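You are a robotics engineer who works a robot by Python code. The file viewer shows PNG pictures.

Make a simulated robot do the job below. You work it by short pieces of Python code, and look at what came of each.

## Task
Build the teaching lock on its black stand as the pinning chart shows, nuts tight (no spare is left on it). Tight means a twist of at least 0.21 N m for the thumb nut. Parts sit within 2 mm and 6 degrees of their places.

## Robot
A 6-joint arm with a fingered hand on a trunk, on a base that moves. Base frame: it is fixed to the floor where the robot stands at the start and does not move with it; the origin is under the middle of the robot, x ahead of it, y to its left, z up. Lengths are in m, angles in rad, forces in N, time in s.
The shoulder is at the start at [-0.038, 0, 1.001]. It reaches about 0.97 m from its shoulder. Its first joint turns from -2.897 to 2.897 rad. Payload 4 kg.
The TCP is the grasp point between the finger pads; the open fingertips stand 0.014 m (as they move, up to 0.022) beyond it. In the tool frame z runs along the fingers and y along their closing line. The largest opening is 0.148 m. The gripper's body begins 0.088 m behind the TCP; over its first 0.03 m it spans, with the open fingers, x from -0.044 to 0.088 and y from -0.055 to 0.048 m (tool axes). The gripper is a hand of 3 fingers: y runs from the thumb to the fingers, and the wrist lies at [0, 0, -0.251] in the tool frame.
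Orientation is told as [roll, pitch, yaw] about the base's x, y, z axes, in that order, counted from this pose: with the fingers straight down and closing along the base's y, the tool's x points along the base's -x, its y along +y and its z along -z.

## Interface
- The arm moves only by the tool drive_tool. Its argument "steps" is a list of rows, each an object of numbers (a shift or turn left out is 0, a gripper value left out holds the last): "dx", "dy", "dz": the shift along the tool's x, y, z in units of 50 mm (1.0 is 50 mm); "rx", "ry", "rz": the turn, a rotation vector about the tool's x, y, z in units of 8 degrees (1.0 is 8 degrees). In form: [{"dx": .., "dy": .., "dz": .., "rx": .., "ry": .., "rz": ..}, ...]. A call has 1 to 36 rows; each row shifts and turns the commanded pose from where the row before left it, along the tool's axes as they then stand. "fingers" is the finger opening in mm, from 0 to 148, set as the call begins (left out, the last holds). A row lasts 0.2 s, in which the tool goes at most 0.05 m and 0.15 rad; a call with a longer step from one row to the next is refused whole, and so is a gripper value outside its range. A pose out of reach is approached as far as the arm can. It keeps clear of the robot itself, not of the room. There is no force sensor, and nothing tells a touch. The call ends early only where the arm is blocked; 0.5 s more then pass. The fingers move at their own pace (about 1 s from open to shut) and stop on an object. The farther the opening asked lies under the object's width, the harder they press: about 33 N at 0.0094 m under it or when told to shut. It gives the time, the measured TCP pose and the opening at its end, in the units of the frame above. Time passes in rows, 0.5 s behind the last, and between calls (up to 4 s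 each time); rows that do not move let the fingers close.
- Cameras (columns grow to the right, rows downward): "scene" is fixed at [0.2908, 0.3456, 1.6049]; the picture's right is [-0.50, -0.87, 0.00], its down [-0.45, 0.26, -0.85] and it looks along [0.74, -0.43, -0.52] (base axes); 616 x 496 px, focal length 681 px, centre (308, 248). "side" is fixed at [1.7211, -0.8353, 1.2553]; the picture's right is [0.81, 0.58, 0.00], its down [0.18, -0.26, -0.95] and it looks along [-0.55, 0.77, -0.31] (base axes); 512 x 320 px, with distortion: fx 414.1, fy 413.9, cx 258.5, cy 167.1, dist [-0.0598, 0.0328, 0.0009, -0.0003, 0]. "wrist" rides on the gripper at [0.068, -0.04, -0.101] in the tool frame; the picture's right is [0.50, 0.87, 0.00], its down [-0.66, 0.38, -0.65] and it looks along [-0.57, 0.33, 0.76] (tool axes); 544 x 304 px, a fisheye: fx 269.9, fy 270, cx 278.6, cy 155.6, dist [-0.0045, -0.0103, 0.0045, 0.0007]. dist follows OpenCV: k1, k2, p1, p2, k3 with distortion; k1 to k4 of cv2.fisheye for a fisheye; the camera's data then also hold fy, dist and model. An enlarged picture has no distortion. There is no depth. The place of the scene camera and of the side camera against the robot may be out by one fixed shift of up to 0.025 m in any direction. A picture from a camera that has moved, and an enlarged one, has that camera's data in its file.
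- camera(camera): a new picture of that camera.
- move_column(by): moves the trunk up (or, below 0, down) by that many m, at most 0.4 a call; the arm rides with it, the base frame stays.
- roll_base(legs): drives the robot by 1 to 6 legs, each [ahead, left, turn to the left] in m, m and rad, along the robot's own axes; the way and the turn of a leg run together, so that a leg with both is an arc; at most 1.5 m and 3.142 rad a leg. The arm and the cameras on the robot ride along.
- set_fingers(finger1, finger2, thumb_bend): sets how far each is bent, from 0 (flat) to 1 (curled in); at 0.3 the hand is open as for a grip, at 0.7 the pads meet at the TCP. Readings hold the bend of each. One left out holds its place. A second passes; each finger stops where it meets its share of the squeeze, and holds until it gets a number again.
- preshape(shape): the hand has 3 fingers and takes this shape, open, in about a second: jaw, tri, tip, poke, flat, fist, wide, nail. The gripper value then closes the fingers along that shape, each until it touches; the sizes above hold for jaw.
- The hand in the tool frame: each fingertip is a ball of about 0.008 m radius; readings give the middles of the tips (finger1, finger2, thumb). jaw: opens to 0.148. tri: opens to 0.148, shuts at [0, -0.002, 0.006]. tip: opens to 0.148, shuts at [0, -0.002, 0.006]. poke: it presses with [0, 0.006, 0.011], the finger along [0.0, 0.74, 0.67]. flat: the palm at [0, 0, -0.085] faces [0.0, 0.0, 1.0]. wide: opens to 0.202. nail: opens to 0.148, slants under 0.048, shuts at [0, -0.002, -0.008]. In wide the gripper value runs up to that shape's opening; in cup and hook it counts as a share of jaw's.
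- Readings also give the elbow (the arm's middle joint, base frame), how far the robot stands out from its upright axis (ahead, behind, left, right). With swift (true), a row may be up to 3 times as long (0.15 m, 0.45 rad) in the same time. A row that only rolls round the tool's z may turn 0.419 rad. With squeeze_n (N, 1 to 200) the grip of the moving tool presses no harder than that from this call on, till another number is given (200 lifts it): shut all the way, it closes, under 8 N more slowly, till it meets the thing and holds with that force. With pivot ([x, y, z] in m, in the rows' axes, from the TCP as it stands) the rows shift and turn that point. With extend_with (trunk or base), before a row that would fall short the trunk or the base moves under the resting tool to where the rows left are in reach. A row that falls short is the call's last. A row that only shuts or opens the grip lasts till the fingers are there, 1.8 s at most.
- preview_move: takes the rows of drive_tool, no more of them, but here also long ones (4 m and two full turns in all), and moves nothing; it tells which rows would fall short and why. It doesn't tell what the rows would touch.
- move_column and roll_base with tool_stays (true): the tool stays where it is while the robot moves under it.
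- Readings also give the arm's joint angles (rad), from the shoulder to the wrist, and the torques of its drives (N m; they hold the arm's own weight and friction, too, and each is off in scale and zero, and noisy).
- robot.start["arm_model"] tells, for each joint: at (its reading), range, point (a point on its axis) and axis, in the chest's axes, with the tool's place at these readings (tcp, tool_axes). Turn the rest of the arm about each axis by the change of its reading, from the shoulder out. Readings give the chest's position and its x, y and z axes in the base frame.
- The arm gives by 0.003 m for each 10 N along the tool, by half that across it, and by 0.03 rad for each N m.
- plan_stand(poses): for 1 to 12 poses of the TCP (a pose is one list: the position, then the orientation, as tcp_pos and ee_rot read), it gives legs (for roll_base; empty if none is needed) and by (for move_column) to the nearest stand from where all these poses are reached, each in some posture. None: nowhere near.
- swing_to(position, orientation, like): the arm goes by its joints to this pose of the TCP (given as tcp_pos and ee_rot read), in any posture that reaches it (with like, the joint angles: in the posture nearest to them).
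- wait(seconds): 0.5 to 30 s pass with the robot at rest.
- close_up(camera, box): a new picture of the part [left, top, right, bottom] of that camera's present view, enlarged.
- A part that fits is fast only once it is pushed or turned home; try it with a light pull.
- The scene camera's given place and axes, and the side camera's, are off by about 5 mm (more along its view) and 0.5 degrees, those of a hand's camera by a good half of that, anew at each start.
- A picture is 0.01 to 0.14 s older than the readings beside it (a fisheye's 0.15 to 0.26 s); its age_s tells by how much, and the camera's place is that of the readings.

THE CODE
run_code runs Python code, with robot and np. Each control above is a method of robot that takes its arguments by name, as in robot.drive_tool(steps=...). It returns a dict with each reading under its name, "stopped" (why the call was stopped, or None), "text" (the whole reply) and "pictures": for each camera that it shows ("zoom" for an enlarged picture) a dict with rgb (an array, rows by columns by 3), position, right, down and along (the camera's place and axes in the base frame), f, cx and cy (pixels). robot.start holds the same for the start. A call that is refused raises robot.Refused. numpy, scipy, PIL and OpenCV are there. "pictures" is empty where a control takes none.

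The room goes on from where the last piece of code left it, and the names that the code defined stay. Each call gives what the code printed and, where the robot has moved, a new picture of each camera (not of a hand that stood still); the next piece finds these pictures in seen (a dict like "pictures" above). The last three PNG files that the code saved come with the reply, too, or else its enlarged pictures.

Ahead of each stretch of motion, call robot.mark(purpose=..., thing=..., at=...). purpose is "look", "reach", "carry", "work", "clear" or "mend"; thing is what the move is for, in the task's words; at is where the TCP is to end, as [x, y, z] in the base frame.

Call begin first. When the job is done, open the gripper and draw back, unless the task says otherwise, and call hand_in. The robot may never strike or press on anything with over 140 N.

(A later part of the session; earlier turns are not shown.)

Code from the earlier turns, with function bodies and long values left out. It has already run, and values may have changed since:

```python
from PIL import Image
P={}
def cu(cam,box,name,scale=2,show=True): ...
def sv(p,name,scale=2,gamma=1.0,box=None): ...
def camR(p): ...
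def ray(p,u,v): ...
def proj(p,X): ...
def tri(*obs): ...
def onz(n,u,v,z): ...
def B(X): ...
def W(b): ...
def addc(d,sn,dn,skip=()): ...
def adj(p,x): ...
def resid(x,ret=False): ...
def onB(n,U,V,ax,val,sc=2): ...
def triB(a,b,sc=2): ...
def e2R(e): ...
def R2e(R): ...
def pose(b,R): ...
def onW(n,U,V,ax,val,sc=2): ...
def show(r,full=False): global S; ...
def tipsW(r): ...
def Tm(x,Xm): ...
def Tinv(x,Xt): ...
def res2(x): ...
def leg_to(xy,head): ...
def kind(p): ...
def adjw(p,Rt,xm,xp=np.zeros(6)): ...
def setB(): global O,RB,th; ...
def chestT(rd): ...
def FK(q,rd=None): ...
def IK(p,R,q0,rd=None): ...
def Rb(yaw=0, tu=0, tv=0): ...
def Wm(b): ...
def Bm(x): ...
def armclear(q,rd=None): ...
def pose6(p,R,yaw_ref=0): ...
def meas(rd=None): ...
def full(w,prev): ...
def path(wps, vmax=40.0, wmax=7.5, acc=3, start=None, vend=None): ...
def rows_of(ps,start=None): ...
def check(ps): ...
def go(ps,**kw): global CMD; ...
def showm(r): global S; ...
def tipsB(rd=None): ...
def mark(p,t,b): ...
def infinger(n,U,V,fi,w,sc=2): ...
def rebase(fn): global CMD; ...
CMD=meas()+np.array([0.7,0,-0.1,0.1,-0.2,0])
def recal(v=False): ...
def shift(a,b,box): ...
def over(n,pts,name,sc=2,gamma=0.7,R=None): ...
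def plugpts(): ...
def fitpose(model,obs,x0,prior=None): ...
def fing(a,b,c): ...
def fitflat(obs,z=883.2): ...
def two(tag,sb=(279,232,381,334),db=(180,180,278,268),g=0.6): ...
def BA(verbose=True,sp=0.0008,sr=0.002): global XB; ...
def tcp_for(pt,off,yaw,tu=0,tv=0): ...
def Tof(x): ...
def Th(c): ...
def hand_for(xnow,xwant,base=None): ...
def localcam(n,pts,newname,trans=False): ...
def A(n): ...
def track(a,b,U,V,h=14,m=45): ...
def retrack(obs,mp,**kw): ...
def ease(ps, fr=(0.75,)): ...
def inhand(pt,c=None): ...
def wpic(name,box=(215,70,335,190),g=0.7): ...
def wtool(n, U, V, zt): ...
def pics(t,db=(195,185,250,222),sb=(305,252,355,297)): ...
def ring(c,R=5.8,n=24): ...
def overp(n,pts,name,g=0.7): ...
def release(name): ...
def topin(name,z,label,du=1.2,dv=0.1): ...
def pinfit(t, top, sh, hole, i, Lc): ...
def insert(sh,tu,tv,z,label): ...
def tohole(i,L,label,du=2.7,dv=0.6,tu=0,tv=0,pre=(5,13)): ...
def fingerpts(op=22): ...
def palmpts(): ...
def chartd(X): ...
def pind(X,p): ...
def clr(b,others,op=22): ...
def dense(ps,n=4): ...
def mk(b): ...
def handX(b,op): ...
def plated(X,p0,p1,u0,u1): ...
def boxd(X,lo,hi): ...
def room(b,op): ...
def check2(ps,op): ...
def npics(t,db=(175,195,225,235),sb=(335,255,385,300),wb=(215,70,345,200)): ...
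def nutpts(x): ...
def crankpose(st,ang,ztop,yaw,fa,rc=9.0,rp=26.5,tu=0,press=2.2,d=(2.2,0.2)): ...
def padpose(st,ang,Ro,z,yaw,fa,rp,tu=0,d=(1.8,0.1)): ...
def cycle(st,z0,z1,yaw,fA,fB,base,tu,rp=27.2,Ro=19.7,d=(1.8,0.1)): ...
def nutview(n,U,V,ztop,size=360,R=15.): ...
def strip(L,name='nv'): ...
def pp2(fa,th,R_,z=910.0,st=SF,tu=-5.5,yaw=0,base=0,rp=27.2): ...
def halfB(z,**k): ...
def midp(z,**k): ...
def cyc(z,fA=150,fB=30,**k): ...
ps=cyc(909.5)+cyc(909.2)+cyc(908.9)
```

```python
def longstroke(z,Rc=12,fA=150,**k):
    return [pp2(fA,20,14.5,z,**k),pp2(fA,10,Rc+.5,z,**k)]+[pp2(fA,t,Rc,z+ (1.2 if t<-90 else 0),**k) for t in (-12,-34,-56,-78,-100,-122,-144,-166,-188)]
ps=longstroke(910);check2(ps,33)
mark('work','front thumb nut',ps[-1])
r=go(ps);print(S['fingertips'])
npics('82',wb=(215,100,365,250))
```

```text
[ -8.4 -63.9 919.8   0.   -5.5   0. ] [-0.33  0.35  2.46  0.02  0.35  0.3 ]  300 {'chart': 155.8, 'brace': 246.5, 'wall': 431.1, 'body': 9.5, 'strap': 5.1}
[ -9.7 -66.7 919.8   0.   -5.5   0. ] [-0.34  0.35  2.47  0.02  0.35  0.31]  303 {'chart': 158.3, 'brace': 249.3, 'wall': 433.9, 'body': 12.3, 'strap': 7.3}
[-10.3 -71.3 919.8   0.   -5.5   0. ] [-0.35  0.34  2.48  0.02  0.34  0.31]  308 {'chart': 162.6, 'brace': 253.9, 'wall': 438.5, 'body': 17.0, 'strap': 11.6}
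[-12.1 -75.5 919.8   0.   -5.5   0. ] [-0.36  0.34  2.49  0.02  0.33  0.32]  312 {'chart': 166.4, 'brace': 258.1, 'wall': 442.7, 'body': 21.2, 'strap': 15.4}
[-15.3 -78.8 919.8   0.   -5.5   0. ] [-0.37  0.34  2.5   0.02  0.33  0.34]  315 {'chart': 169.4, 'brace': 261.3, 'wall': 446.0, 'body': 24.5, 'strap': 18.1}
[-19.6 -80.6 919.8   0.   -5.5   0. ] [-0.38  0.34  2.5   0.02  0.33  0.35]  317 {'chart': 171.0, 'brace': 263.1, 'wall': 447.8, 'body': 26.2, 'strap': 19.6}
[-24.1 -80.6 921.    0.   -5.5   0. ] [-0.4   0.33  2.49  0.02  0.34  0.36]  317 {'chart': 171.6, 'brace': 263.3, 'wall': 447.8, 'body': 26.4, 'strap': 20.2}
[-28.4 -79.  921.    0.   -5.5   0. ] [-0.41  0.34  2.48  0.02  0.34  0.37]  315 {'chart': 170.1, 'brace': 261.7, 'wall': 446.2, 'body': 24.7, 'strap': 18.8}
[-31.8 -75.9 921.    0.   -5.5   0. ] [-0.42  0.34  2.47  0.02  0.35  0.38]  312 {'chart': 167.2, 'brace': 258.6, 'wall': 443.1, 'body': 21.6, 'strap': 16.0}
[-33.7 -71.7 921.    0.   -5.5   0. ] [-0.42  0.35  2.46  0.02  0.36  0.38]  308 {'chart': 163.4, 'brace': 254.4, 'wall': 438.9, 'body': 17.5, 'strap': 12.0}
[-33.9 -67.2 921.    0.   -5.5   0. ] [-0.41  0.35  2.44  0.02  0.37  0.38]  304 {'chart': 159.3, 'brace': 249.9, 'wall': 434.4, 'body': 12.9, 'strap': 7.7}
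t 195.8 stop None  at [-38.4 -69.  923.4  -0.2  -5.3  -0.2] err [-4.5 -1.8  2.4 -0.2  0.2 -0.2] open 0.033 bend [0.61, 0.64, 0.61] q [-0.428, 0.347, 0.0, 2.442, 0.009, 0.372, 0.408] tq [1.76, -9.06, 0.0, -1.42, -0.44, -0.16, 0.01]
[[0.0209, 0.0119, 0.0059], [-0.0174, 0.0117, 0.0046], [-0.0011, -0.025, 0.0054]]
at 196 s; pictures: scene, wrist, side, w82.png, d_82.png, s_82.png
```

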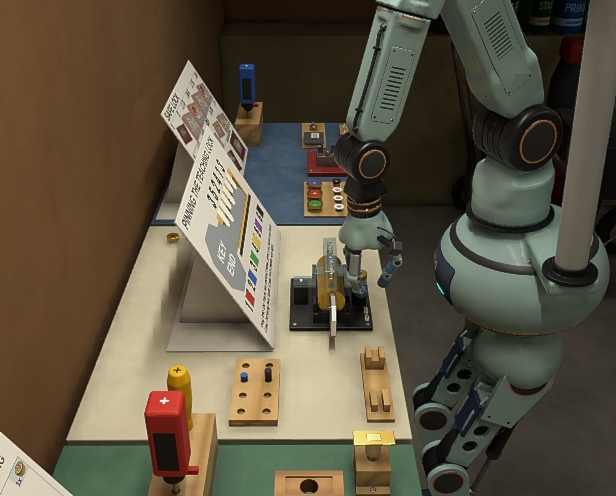

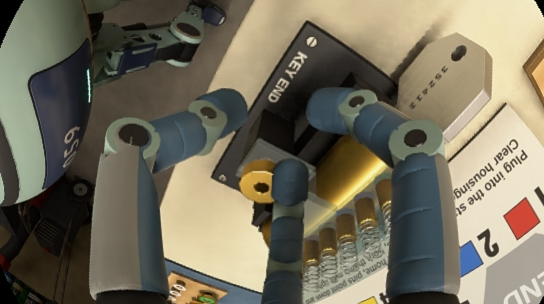

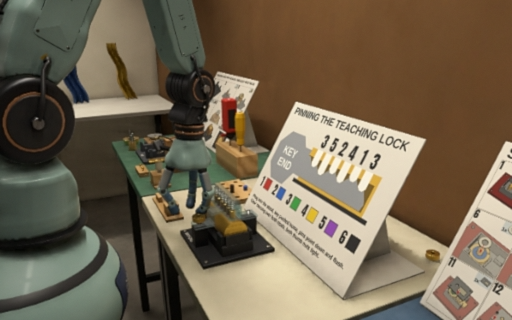

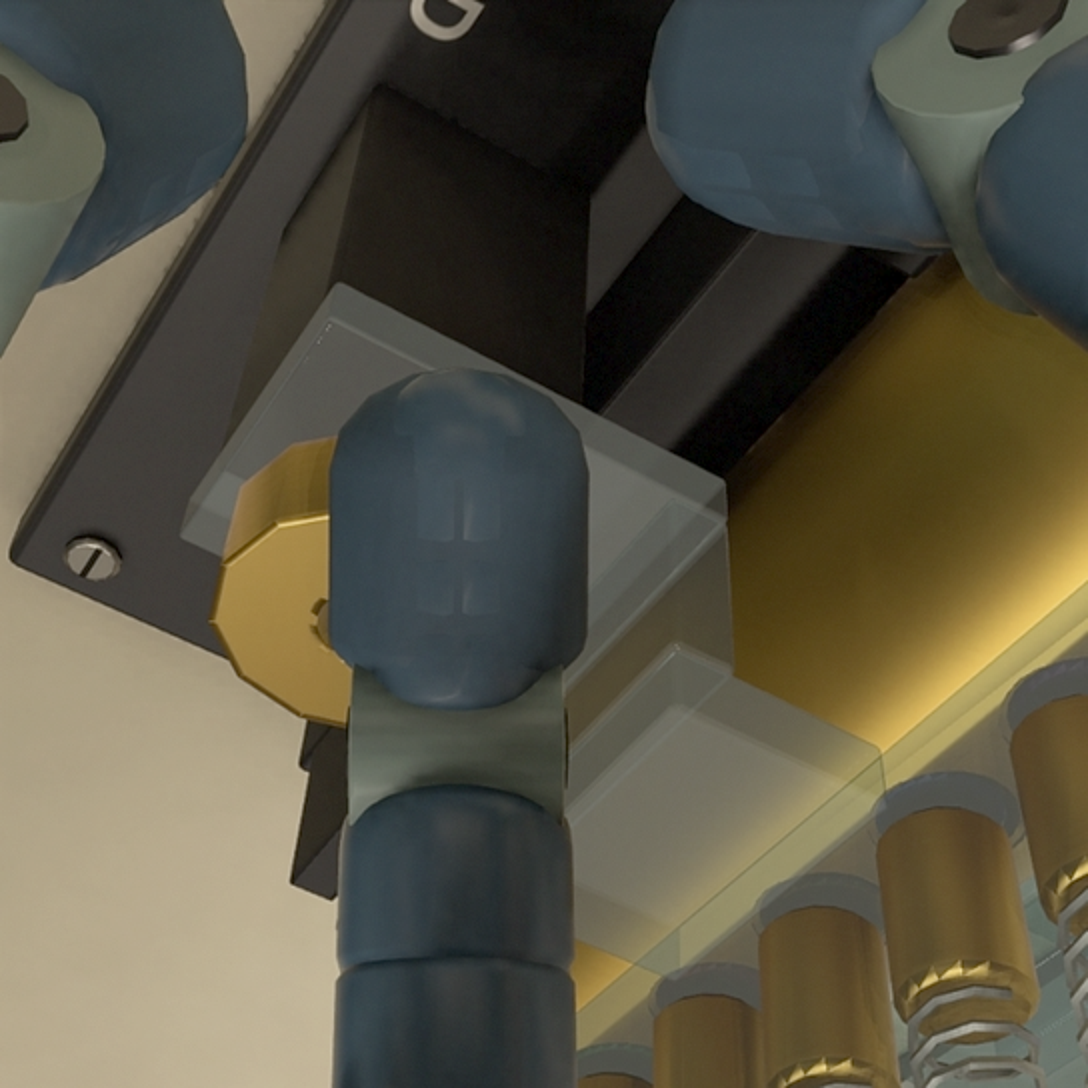

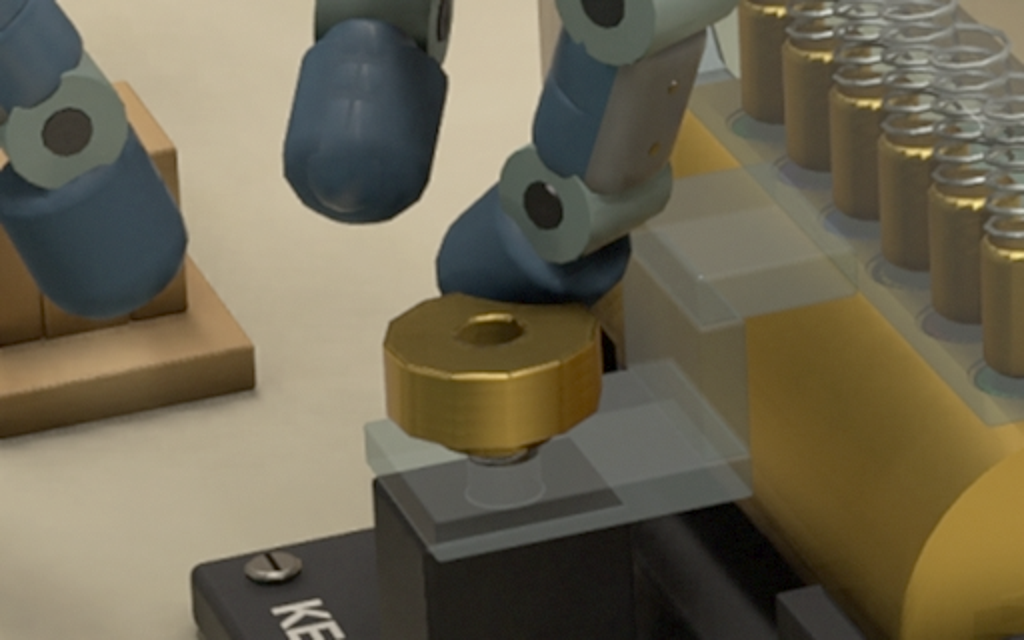

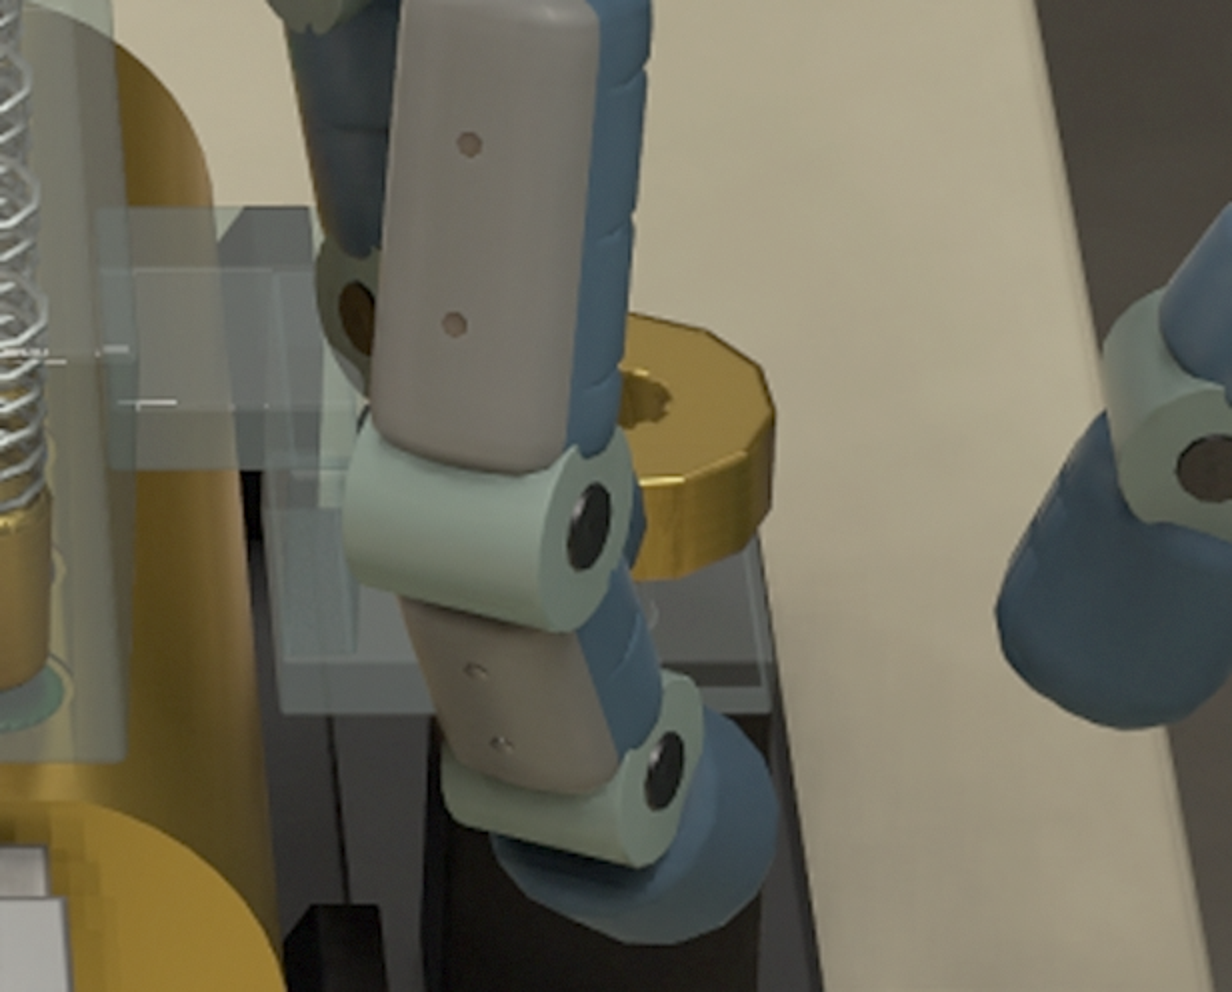

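```python
z=909.5
ps=[pp2(150,-180,25,z+1.5),pp2(150,-145,27,z+1),pp2(150,-110,25.5,z),pp2(150,-75,23.2,z)]
s=pp2(30,-124,22.3,z)
ps+=[(ps[-1]+s)/2,s,pp2(30,-130,14.5,z),pp2(30,-147,14.5,z),pp2(30,-165,15,z),pp2(30,-183,15.5,z),pp2(30,-201,16,z)]
check2(ps,33)
mark('work','front thumb nut',ps[-1])
r=go(ps,squeeze_n=200);print(S['fingertips'])
npics('83')
```

```text
[-47.1 -68.8 920.8   0.   -5.5   0. ] [-0.45  0.36  2.43  0.02  0.37  0.41]  305 {'chart': 160.7, 'brace': 251.5, 'wall': 436.0, 'body': 14.5, 'strap': 9.3}
[-44.2 -84.3 920.3   0.   -5.5   0. ] [-0.46  0.34  2.48  0.03  0.34  0.42]  320 {'chart': 174.7, 'brace': 266.9, 'wall': 451.5, 'body': 30.0, 'strap': 23.2}
[-30.8 -92.8 919.3   0.   -5.5   0. ] [-0.44  0.33  2.52  0.03  0.31  0.39]  329 {'chart': 182.2, 'brace': 275.2, 'wall': 460.0, 'body': 38.5, 'strap': 30.3}
[-16.1 -91.2 919.3   0.   -5.5   0. ] [-0.39  0.32  2.53  0.02  0.31  0.35]  327 {'chart': 180.7, 'brace': 273.7, 'wall': 458.4, 'body': 36.9, 'strap': 29.1}
[ -1.7 -89.3 919.3   0.   -5.5   0. ] [-0.34  0.32  2.54  0.02  0.3   0.3 ]  325 {'chart': 178.9, 'brace': 271.7, 'wall': 456.5, 'body': 34.9, 'strap': 30.6}
[ 12.6 -87.3 919.3   0.   -5.5   0. ] [-0.29  0.32  2.55  0.02  0.3   0.26]  323 {'chart': 177.1, 'brace': 269.8, 'wall': 454.5, 'body': 33.0, 'strap': 26.1}
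[ 15.7 -79.9 919.3   0.   -5.5   0. ] [-0.27  0.32  2.53  0.02  0.31  0.24]  316 {'chart': 170.3, 'brace': 262.4, 'wall': 447.1, 'body': 25.6, 'strap': 18.9}
[ 12.9 -76.7 919.3   0.   -5.5   0. ] [-0.28  0.33  2.52  0.02  0.32  0.25]  313 {'chart': 167.3, 'brace': 259.2, 'wall': 443.9, 'body': 22.4, 'strap': 16.3}
[ 10.6 -72.7 919.3   0.   -5.5   0. ] [-0.28  0.33  2.5   0.02  0.33  0.25]  309 {'chart': 163.6, 'brace': 255.2, 'wall': 439.9, 'body': 18.4, 'strap': 12.8}
[  9.6 -68.  919.3   0.   -5.5   0. ] [-0.28  0.34  2.49  0.02  0.34  0.25]  304 {'chart': 159.3, 'brace': 250.6, 'wall': 435.2, 'body': 13.7, 'strap': 8.6}
[ 10.1 -63.1 919.3   0.   -5.5   0. ] [-0.27  0.34  2.47  0.02  0.35  0.25]  299 {'chart': 154.9, 'brace': 245.7, 'wall': 430.3, 'body': 8.8, 'strap': 3.8}
t 199.2 stop None  at [  7.9 -62.9 919.8  -0.1  -5.5   0.1] err [-2.2  0.1  0.5 -0.1 -0.   0.1] open 0.0342 bend [0.59, 0.6, 0.61] q [-0.283, 0.342, 0.0, 2.473, 0.017, 0.349, 0.253] tq [1.68, -11.28, -0.13, -1.72, -0.19, -0.12, 0.08]
[[0.0243, 0.0151, 0.0067], [-0.0218, 0.013, 0.0068], [-0.0011, -0.025, 0.0054]]
at 199 s; pictures: scene, wrist, side, w83.png, d_83.png, s_83.png
```

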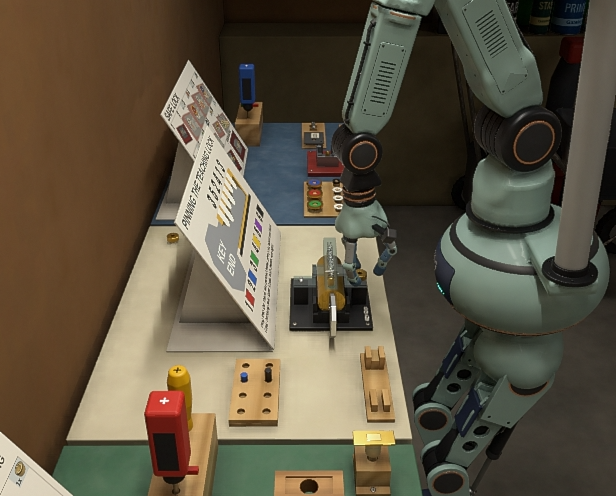

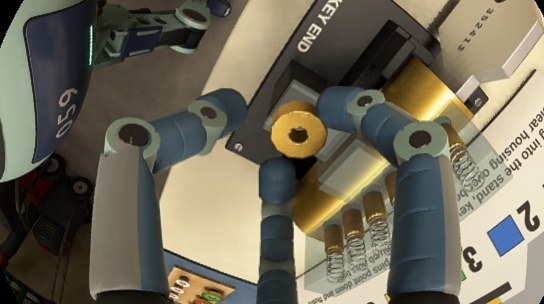

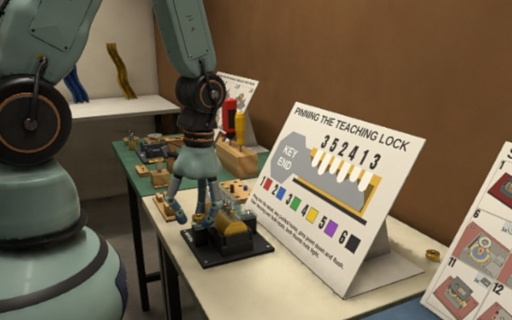

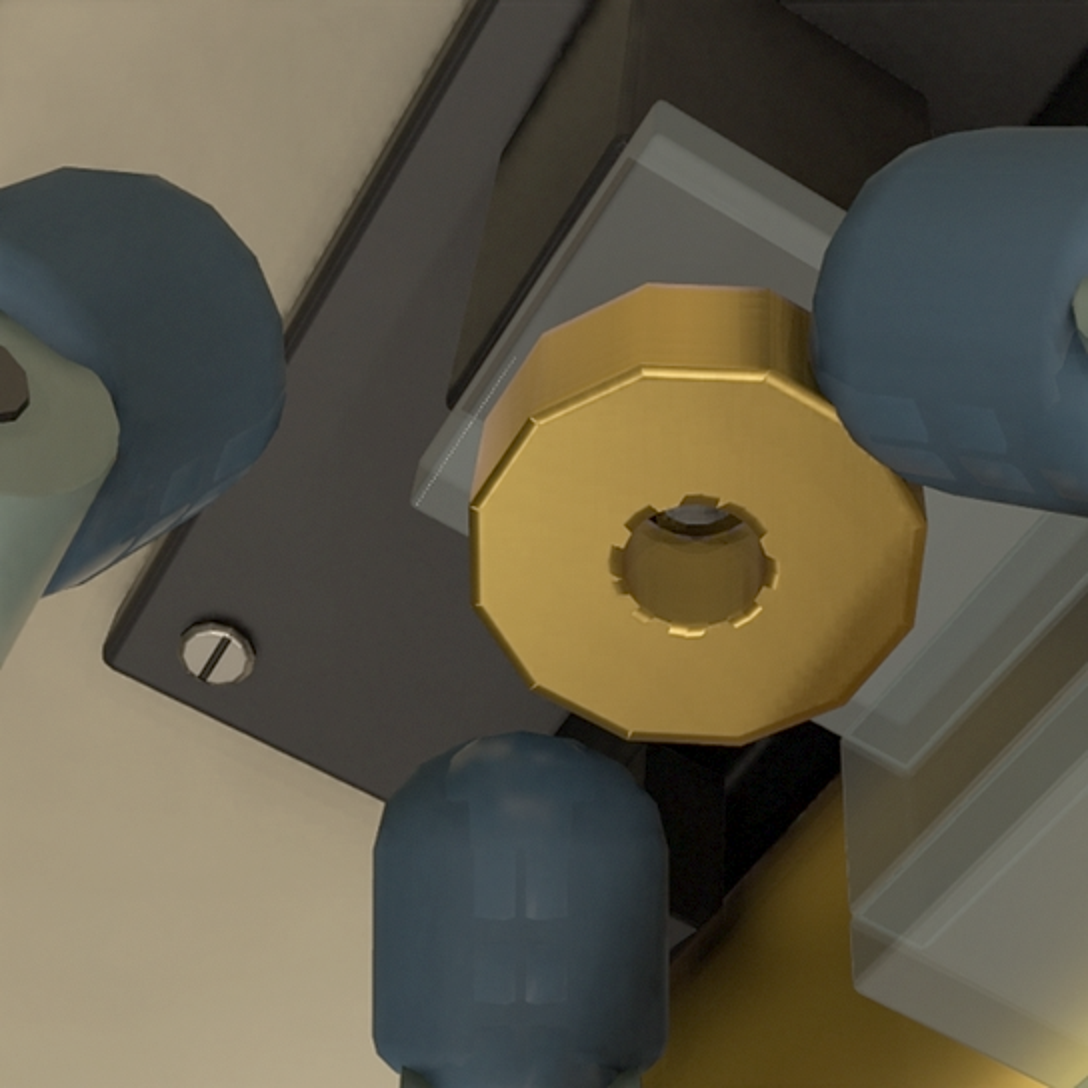

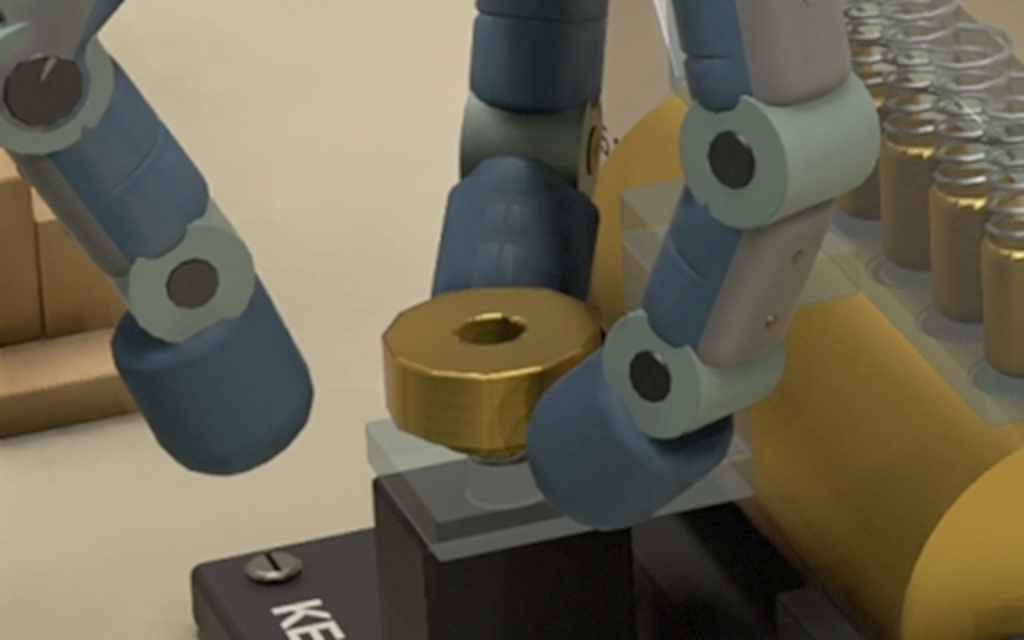

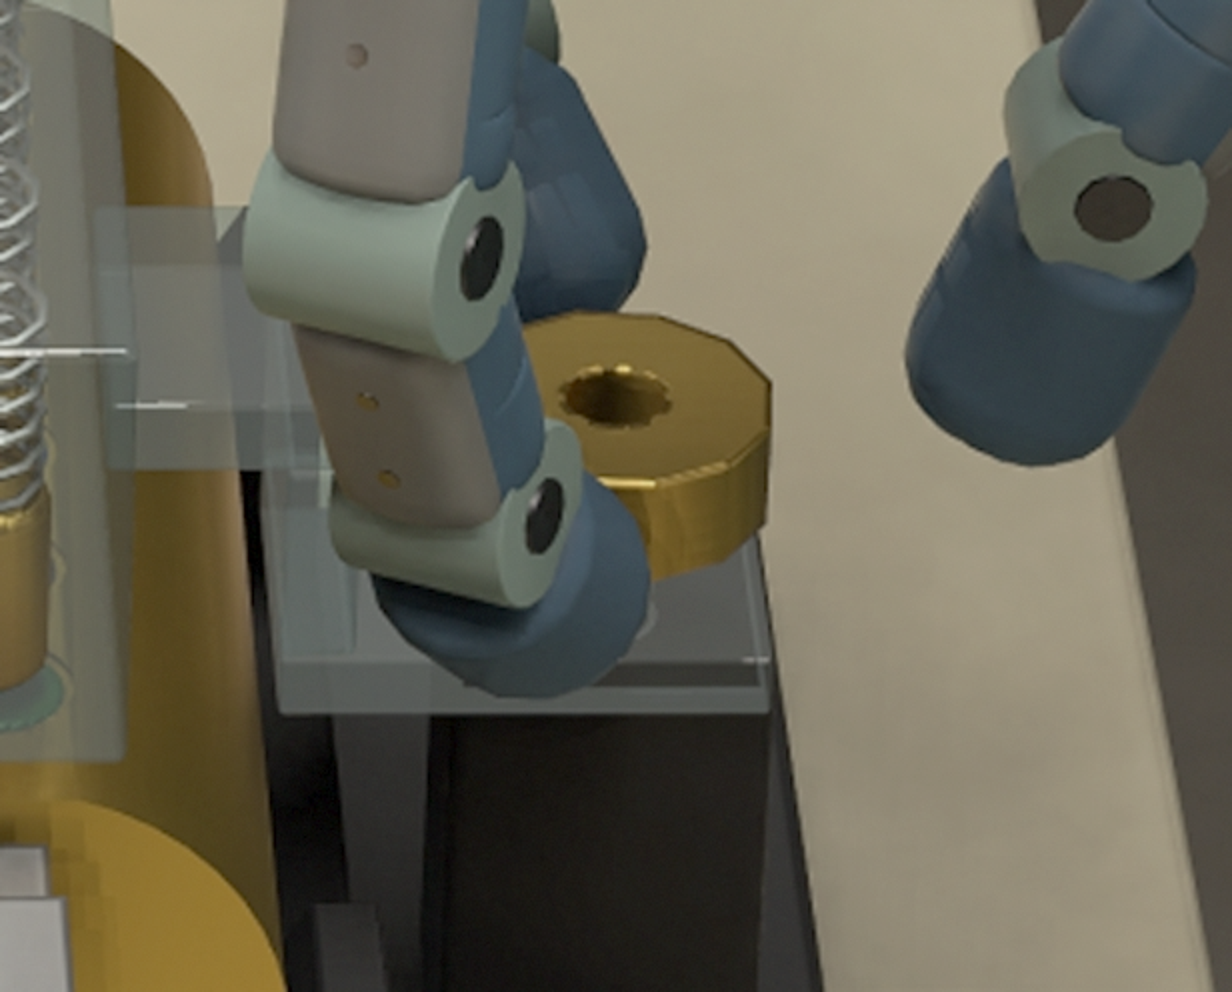

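```python
strip([('w71',524,615,916.1),('w81',573,629,914.4),('w83',692,567,913.9)])
print(triB(('d_83',491,329),('s_83',614,397)))
```

```text
[array([  0.5, -55.1, 916.1]), array([  0.4, -57.6, 914.4]), array([  1.3, -56.5, 913.9])]
(array([ -0.3, -55.8, 913.9]), np.float64(0.04))
at 199 s; pictures: nv.png
```

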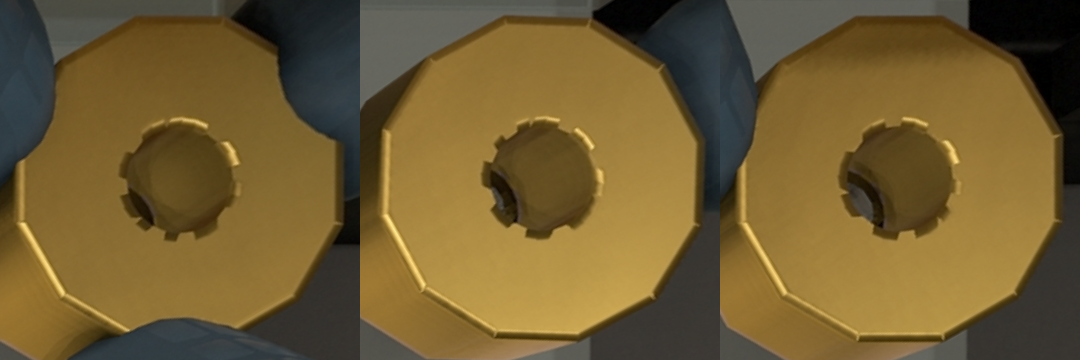

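```python
def cyc(z,fA=150,fB=30,**k):
    e=pp2(fA,-68,22,z,**k);s=pp2(fB,-122,22,z,**k)
    m=(pp2(fB,-200,24,z,**k)+pp2(fA,20,24,z,**k))/2
    return [pp2(fA,22,15.5,z,**k),pp2(fA,12,14,z,**k),pp2(fA,-8,13.7,z,**k),pp2(fA,-28,13.7,z,**k),pp2(fA,-48,13.7,z,**k),pp2(fA,-66,14,z,**k),e,(e+s)/2,s,
            pp2(fB,-126,14,z,**k),pp2(fB,-144,13.5,z,**k),pp2(fB,-164,13.5,z,**k),pp2(fB,-184,13.7,z,**k),pp2(fB,-203,14.2,z,**k),pp2(fB,-210,15,z,**k),m]
cy=cyc(909.3);ps=[cy[-1]]+cy+cyc(909.0)
mark('work','front thumb nut',ps[-1])
r=go(ps);print(S['fingertips'])
npics('84')
```

```text
t 206.6 stop None  at [ -1.  -59.5 919.2  -0.2  -5.3   0. ] err [-2.5  1.1  0.4 -0.2  0.2  0. ] open 0.0336 bend [0.62, 0.61, 0.61] q [-0.307, 0.351, 0.0, 2.456, 0.014, 0.354, 0.284] tq [0.07, -11.54, 0.03, -1.33, 0.06, 0.02, 0.0]
[[0.0191, 0.0157, 0.005], [-0.0222, 0.0127, 0.0061], [-0.0011, -0.025, 0.0054]]
at 207 s; pictures: scene, wrist, side, w84.png, d_84.png, s_84.png
```

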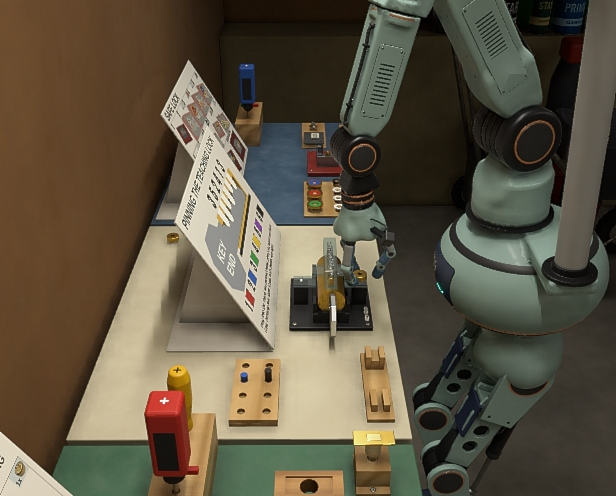

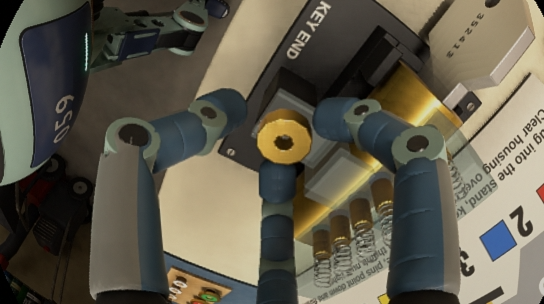

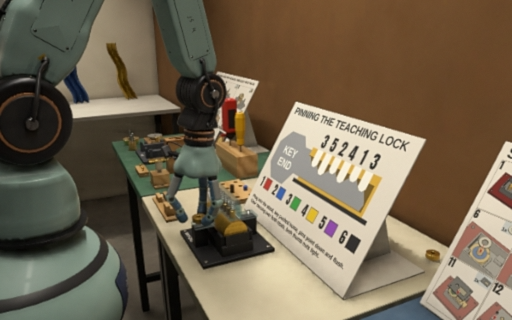

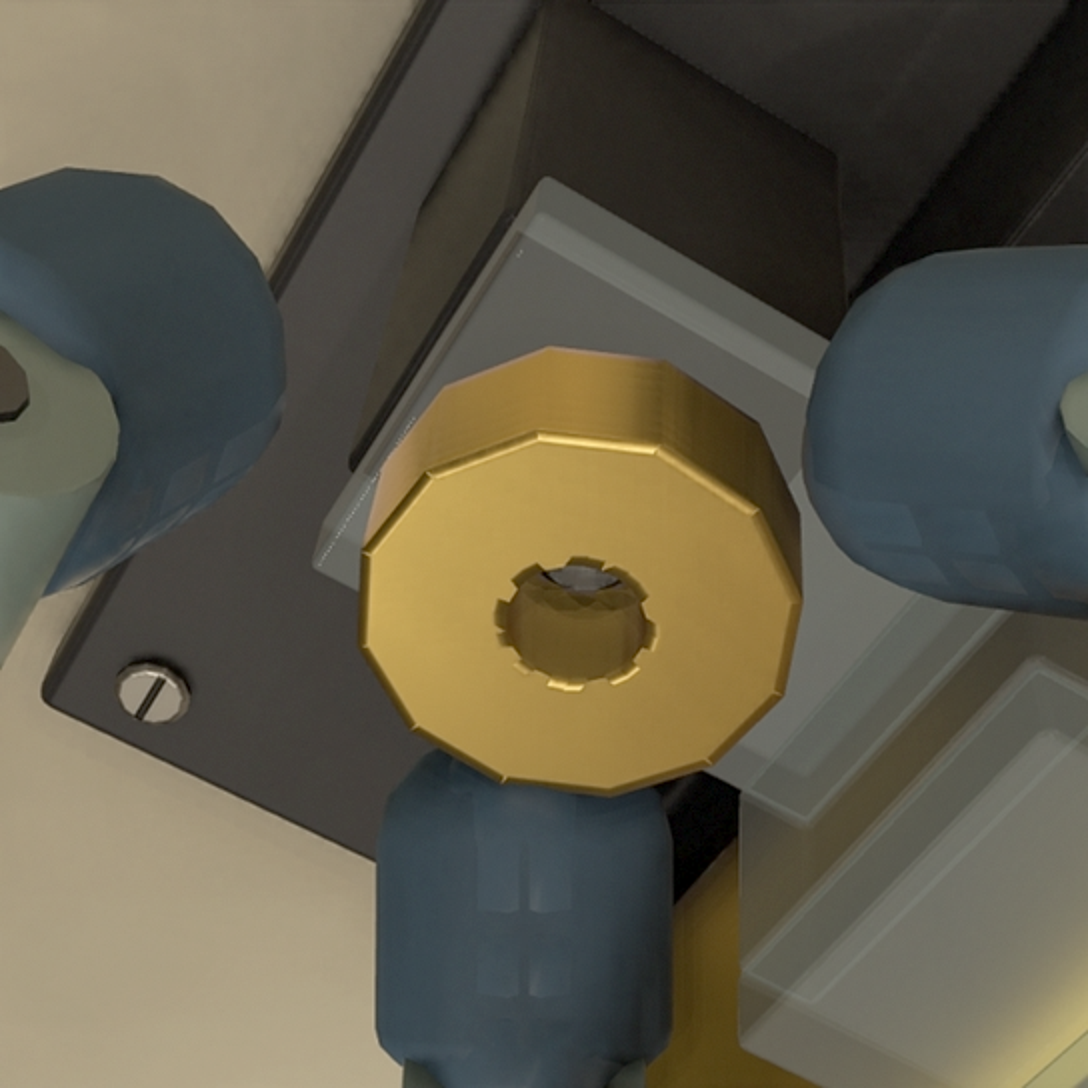

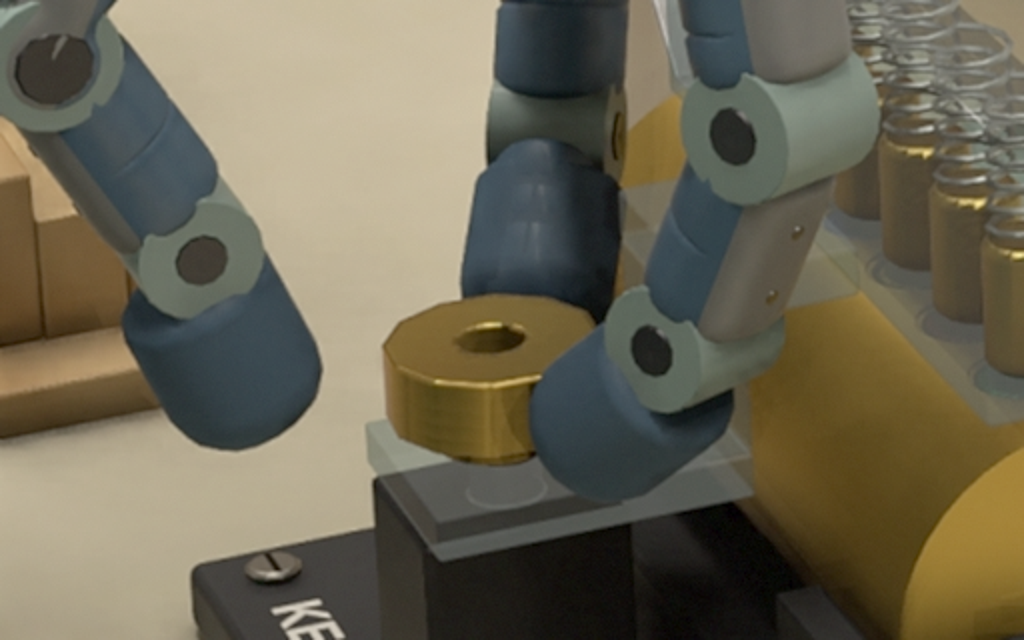

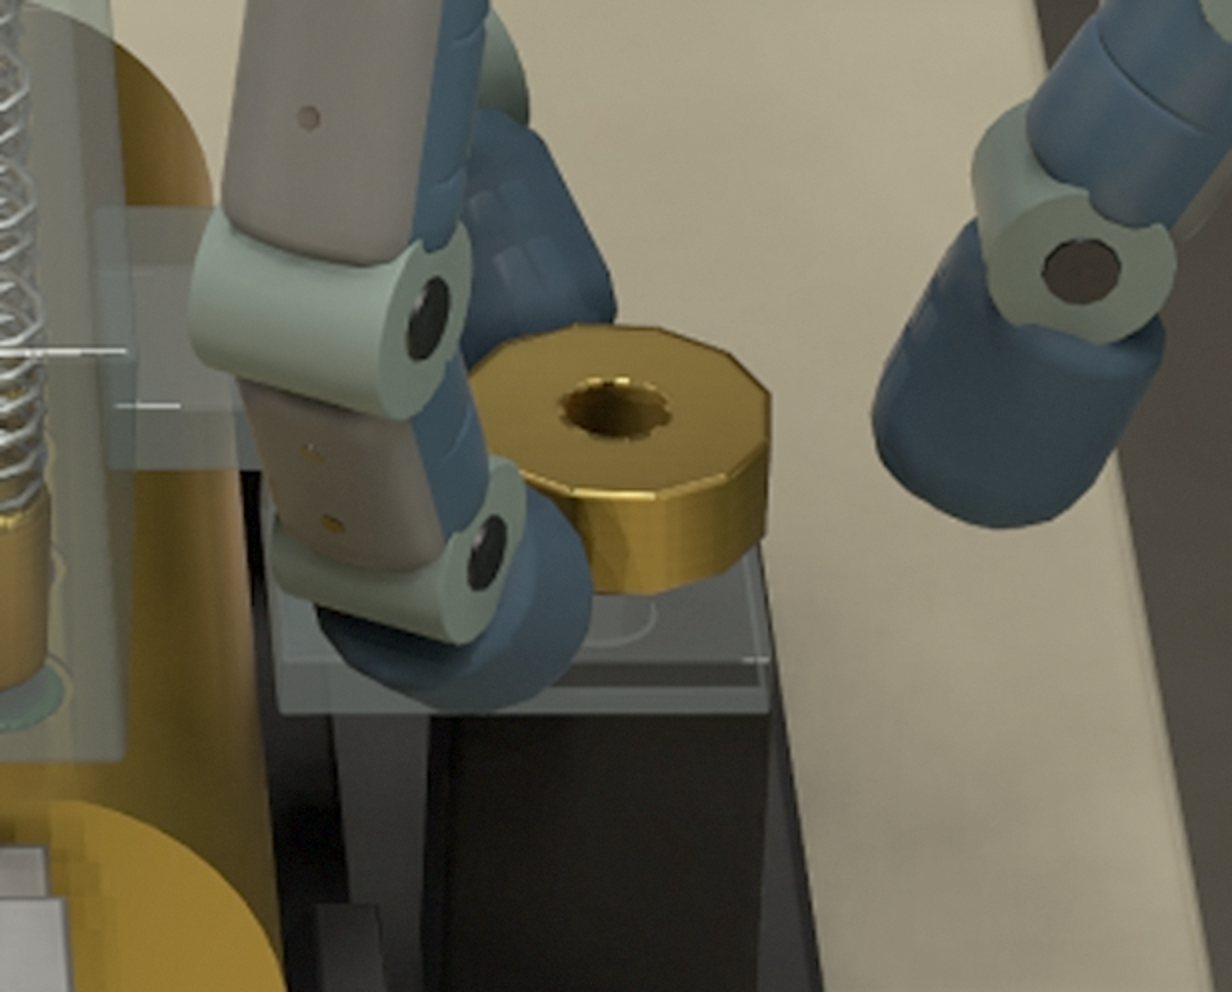

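```python
mark('work','front thumb nut',CMD)
r=go(cyc(908.5)+cyc(908.0))
cu('side',[175,195,225,235],'d_85',show=False);cu('scene',[335,255,385,300],'s_85',show=False);sv(P['s_85'],'s_85',2,0.7)
r=go(cyc(907.6)+cyc(907.3));print(S['fingertips'])
wpic('w86');cu('side',[175,195,225,235],'d_86',show=False);cu('scene',[335,255,385,300],'s_86',show=False);sv(P['d_86'],'d_86',2,0.7);sv(P['s_86'],'s_86',2,0.7)
```

```text
t 213.5 stop None  at [ -1.3 -59.6 916.6  -0.2  -5.3   0. ] err [-2.8  1.1 -1.2 -0.2  0.2  0. ] open 0.0338 bend [0.61, 0.61, 0.61] q [-0.309, 0.356, 0.0, 2.457, 0.012, 0.347, 0.286] tq [-0.01, -11.41, -0.09, -1.39, 0.05, 0.14, 0.01]
t 220.4 stop None  at [ -2.9 -59.3 917.7  -0.2  -5.3   0. ] err [-4.4  1.3  0.6 -0.2  0.2  0. ] open 0.0344 bend [0.61, 0.6, 0.61] q [-0.311, 0.356, 0.0, 2.456, 0.012, 0.351, 0.288] tq [-0.24, -11.15, -0.27, -1.72, 0.09, -0.12, -0.04]
[[0.0203, 0.0151, 0.0051], [-0.0225, 0.0134, 0.0054], [-0.0011, -0.025, 0.0054]]
at 220 s; pictures: scene, wrist, side, w86.png, d_86.png, s_86.png
```

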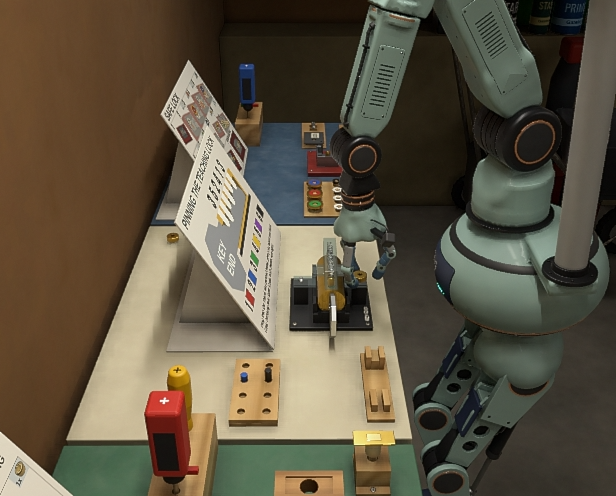

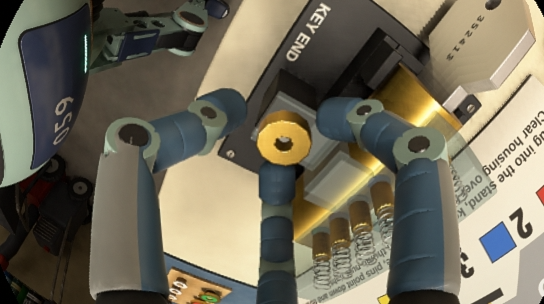

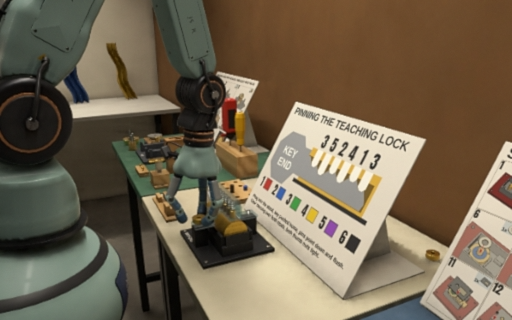

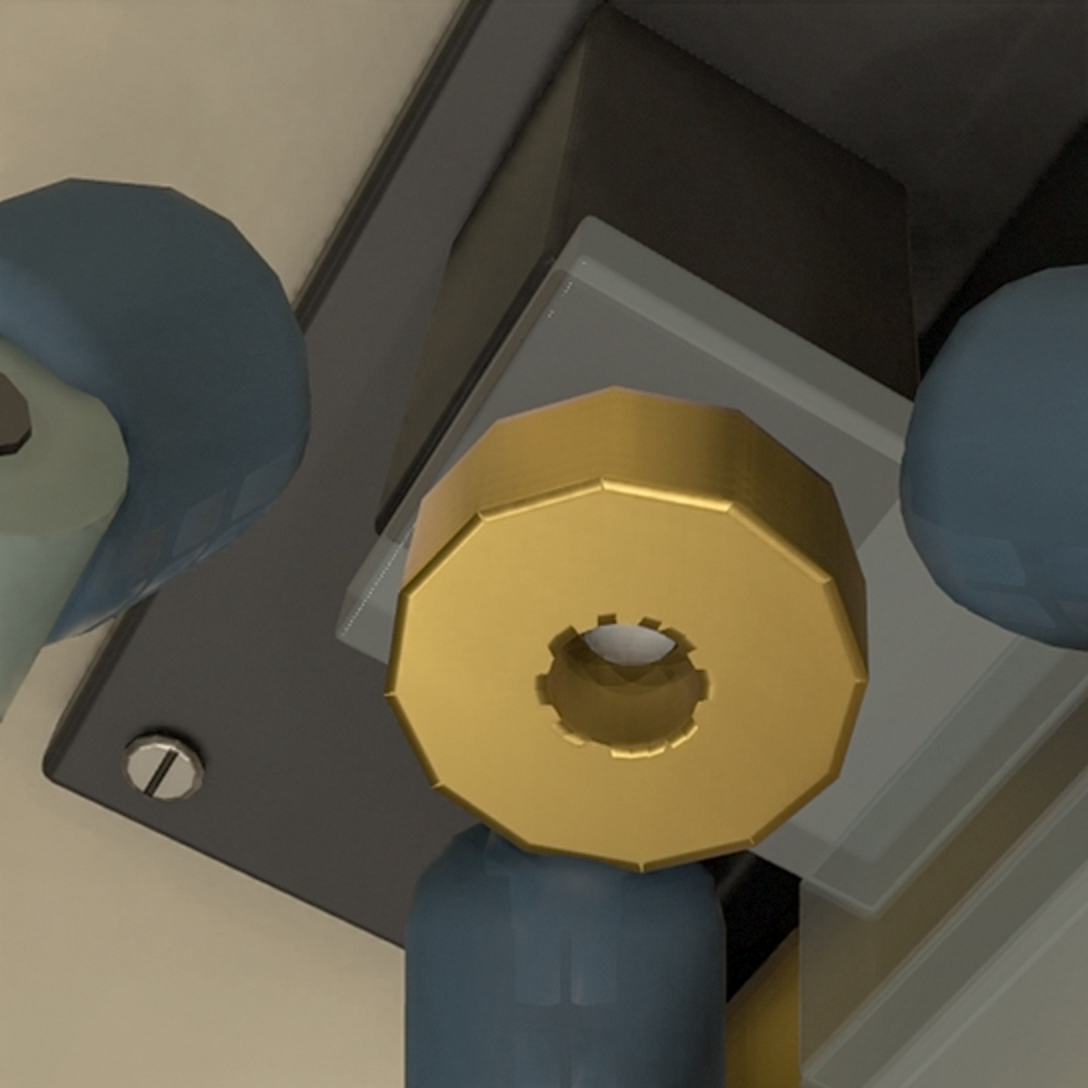

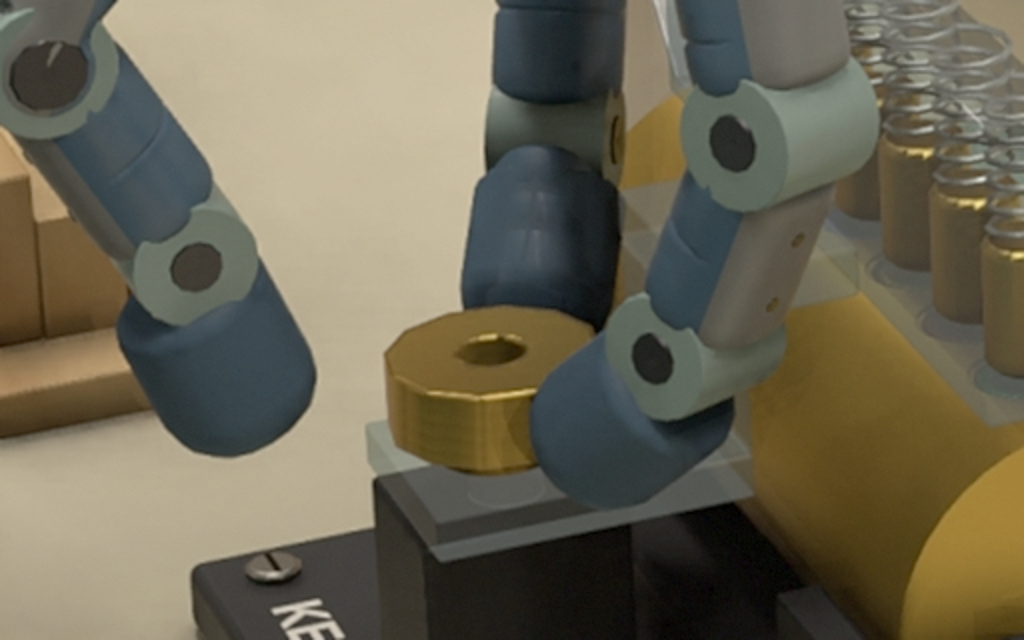

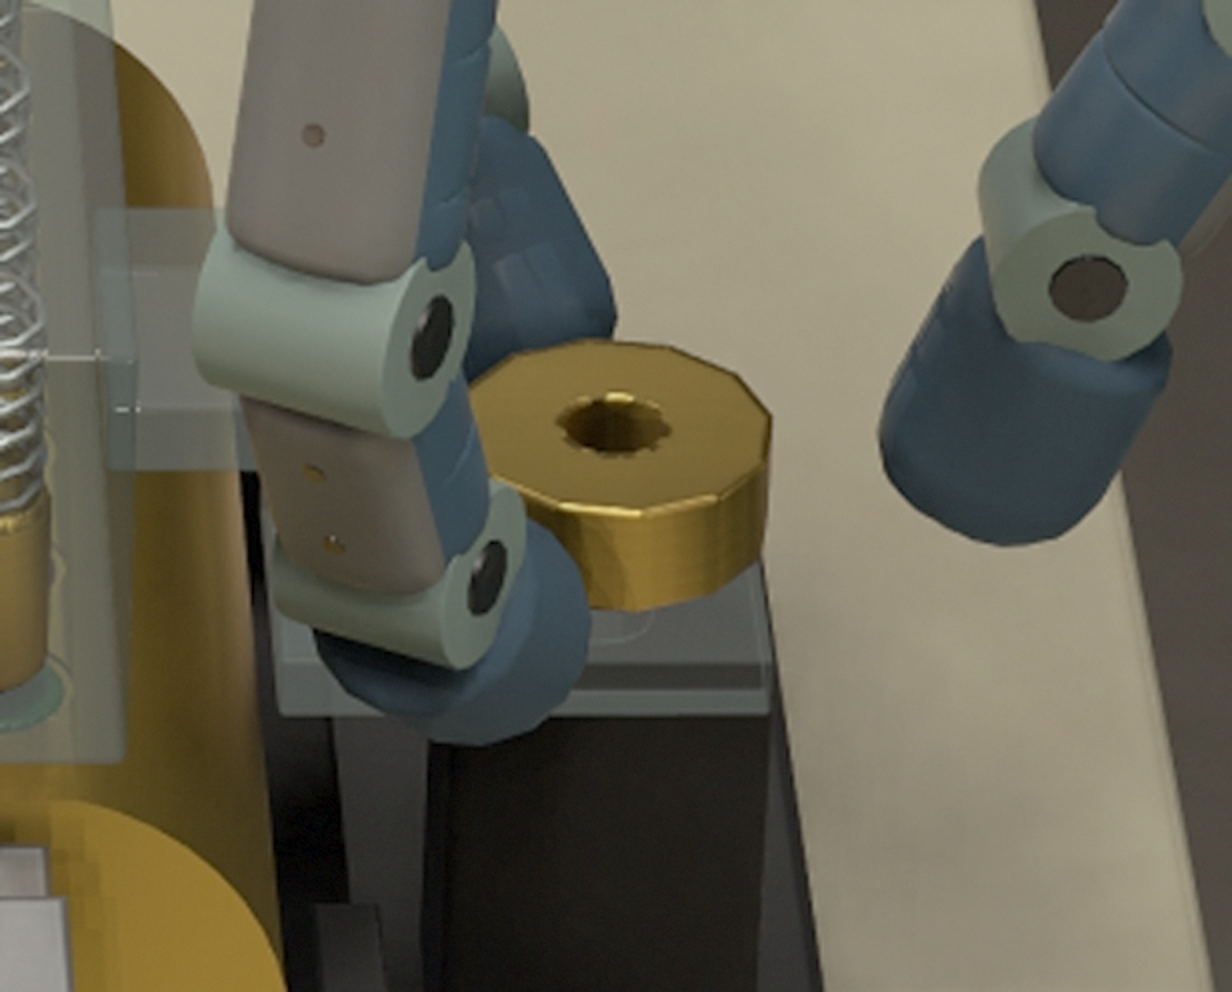

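```python
import inspect
print(CMD, meas(), tipsB())
print([k for k in S.keys()][-30:])
```

```text
[  1.5    -60.6142 917.0644   0.      -5.5      0.    ] [ -2.8797 -59.2732 917.7     -0.2178  -5.3285   0.0202] [[-23.1 -44.6 911.2]
 [ 19.7 -46.5 911.1]
 [ -1.9 -84.7 914.6]]
['stopped', 'text', 'clock', 'tcp_pos', 'ee_rot', 'opening', 'shape', 'bend', 'fingertips', 'joint angles', 'joint torques', 'elbow', "joints allow a turn about the tool's z of", 'trunk travel left (down, up)', 'robot x, y, heading', 'stands out', 'chest position', 'chest axes', 'pictures']
at 220 s; pictures: none, as the robot has not moved
```

```python
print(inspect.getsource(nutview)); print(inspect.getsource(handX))
def row(names,out,g=0.7,sc=1):
    ims=[(255*(P[n]['rgb']/255.)**g).astype(np.uint8) for n in names]
    im=Image.fromarray(np.hstack(ims)); im=im.resize((im.width*sc,im.height*sc),Image.BICUBIC); im.save(out+'.png');print(im.size)
row(['d_84','d_85','d_86'],'cmp_d')
row(['s_84','s_85','s_86'],'cmp_s')
row(['w84','w85','w86'],'cmp_w')
print(triB(('d_86',491,349),('s_86',612,426)))
print(S['text'])
```

```text
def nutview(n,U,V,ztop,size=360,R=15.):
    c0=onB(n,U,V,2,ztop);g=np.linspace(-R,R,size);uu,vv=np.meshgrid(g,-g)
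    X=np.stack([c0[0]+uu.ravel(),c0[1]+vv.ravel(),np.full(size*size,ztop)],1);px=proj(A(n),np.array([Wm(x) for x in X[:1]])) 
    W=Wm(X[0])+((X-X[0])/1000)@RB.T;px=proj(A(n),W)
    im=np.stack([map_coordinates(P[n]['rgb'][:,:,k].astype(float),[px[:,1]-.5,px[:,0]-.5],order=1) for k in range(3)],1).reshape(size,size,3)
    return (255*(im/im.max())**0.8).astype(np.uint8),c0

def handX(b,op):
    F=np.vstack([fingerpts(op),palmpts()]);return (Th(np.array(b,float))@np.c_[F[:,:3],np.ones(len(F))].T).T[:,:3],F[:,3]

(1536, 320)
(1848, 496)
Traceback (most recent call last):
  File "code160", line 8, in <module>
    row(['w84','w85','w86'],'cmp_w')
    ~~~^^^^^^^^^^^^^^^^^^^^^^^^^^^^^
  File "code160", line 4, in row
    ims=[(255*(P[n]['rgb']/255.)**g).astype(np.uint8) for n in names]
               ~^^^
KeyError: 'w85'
at 220 s; pictures: cmp_d.png, cmp_s.png
```

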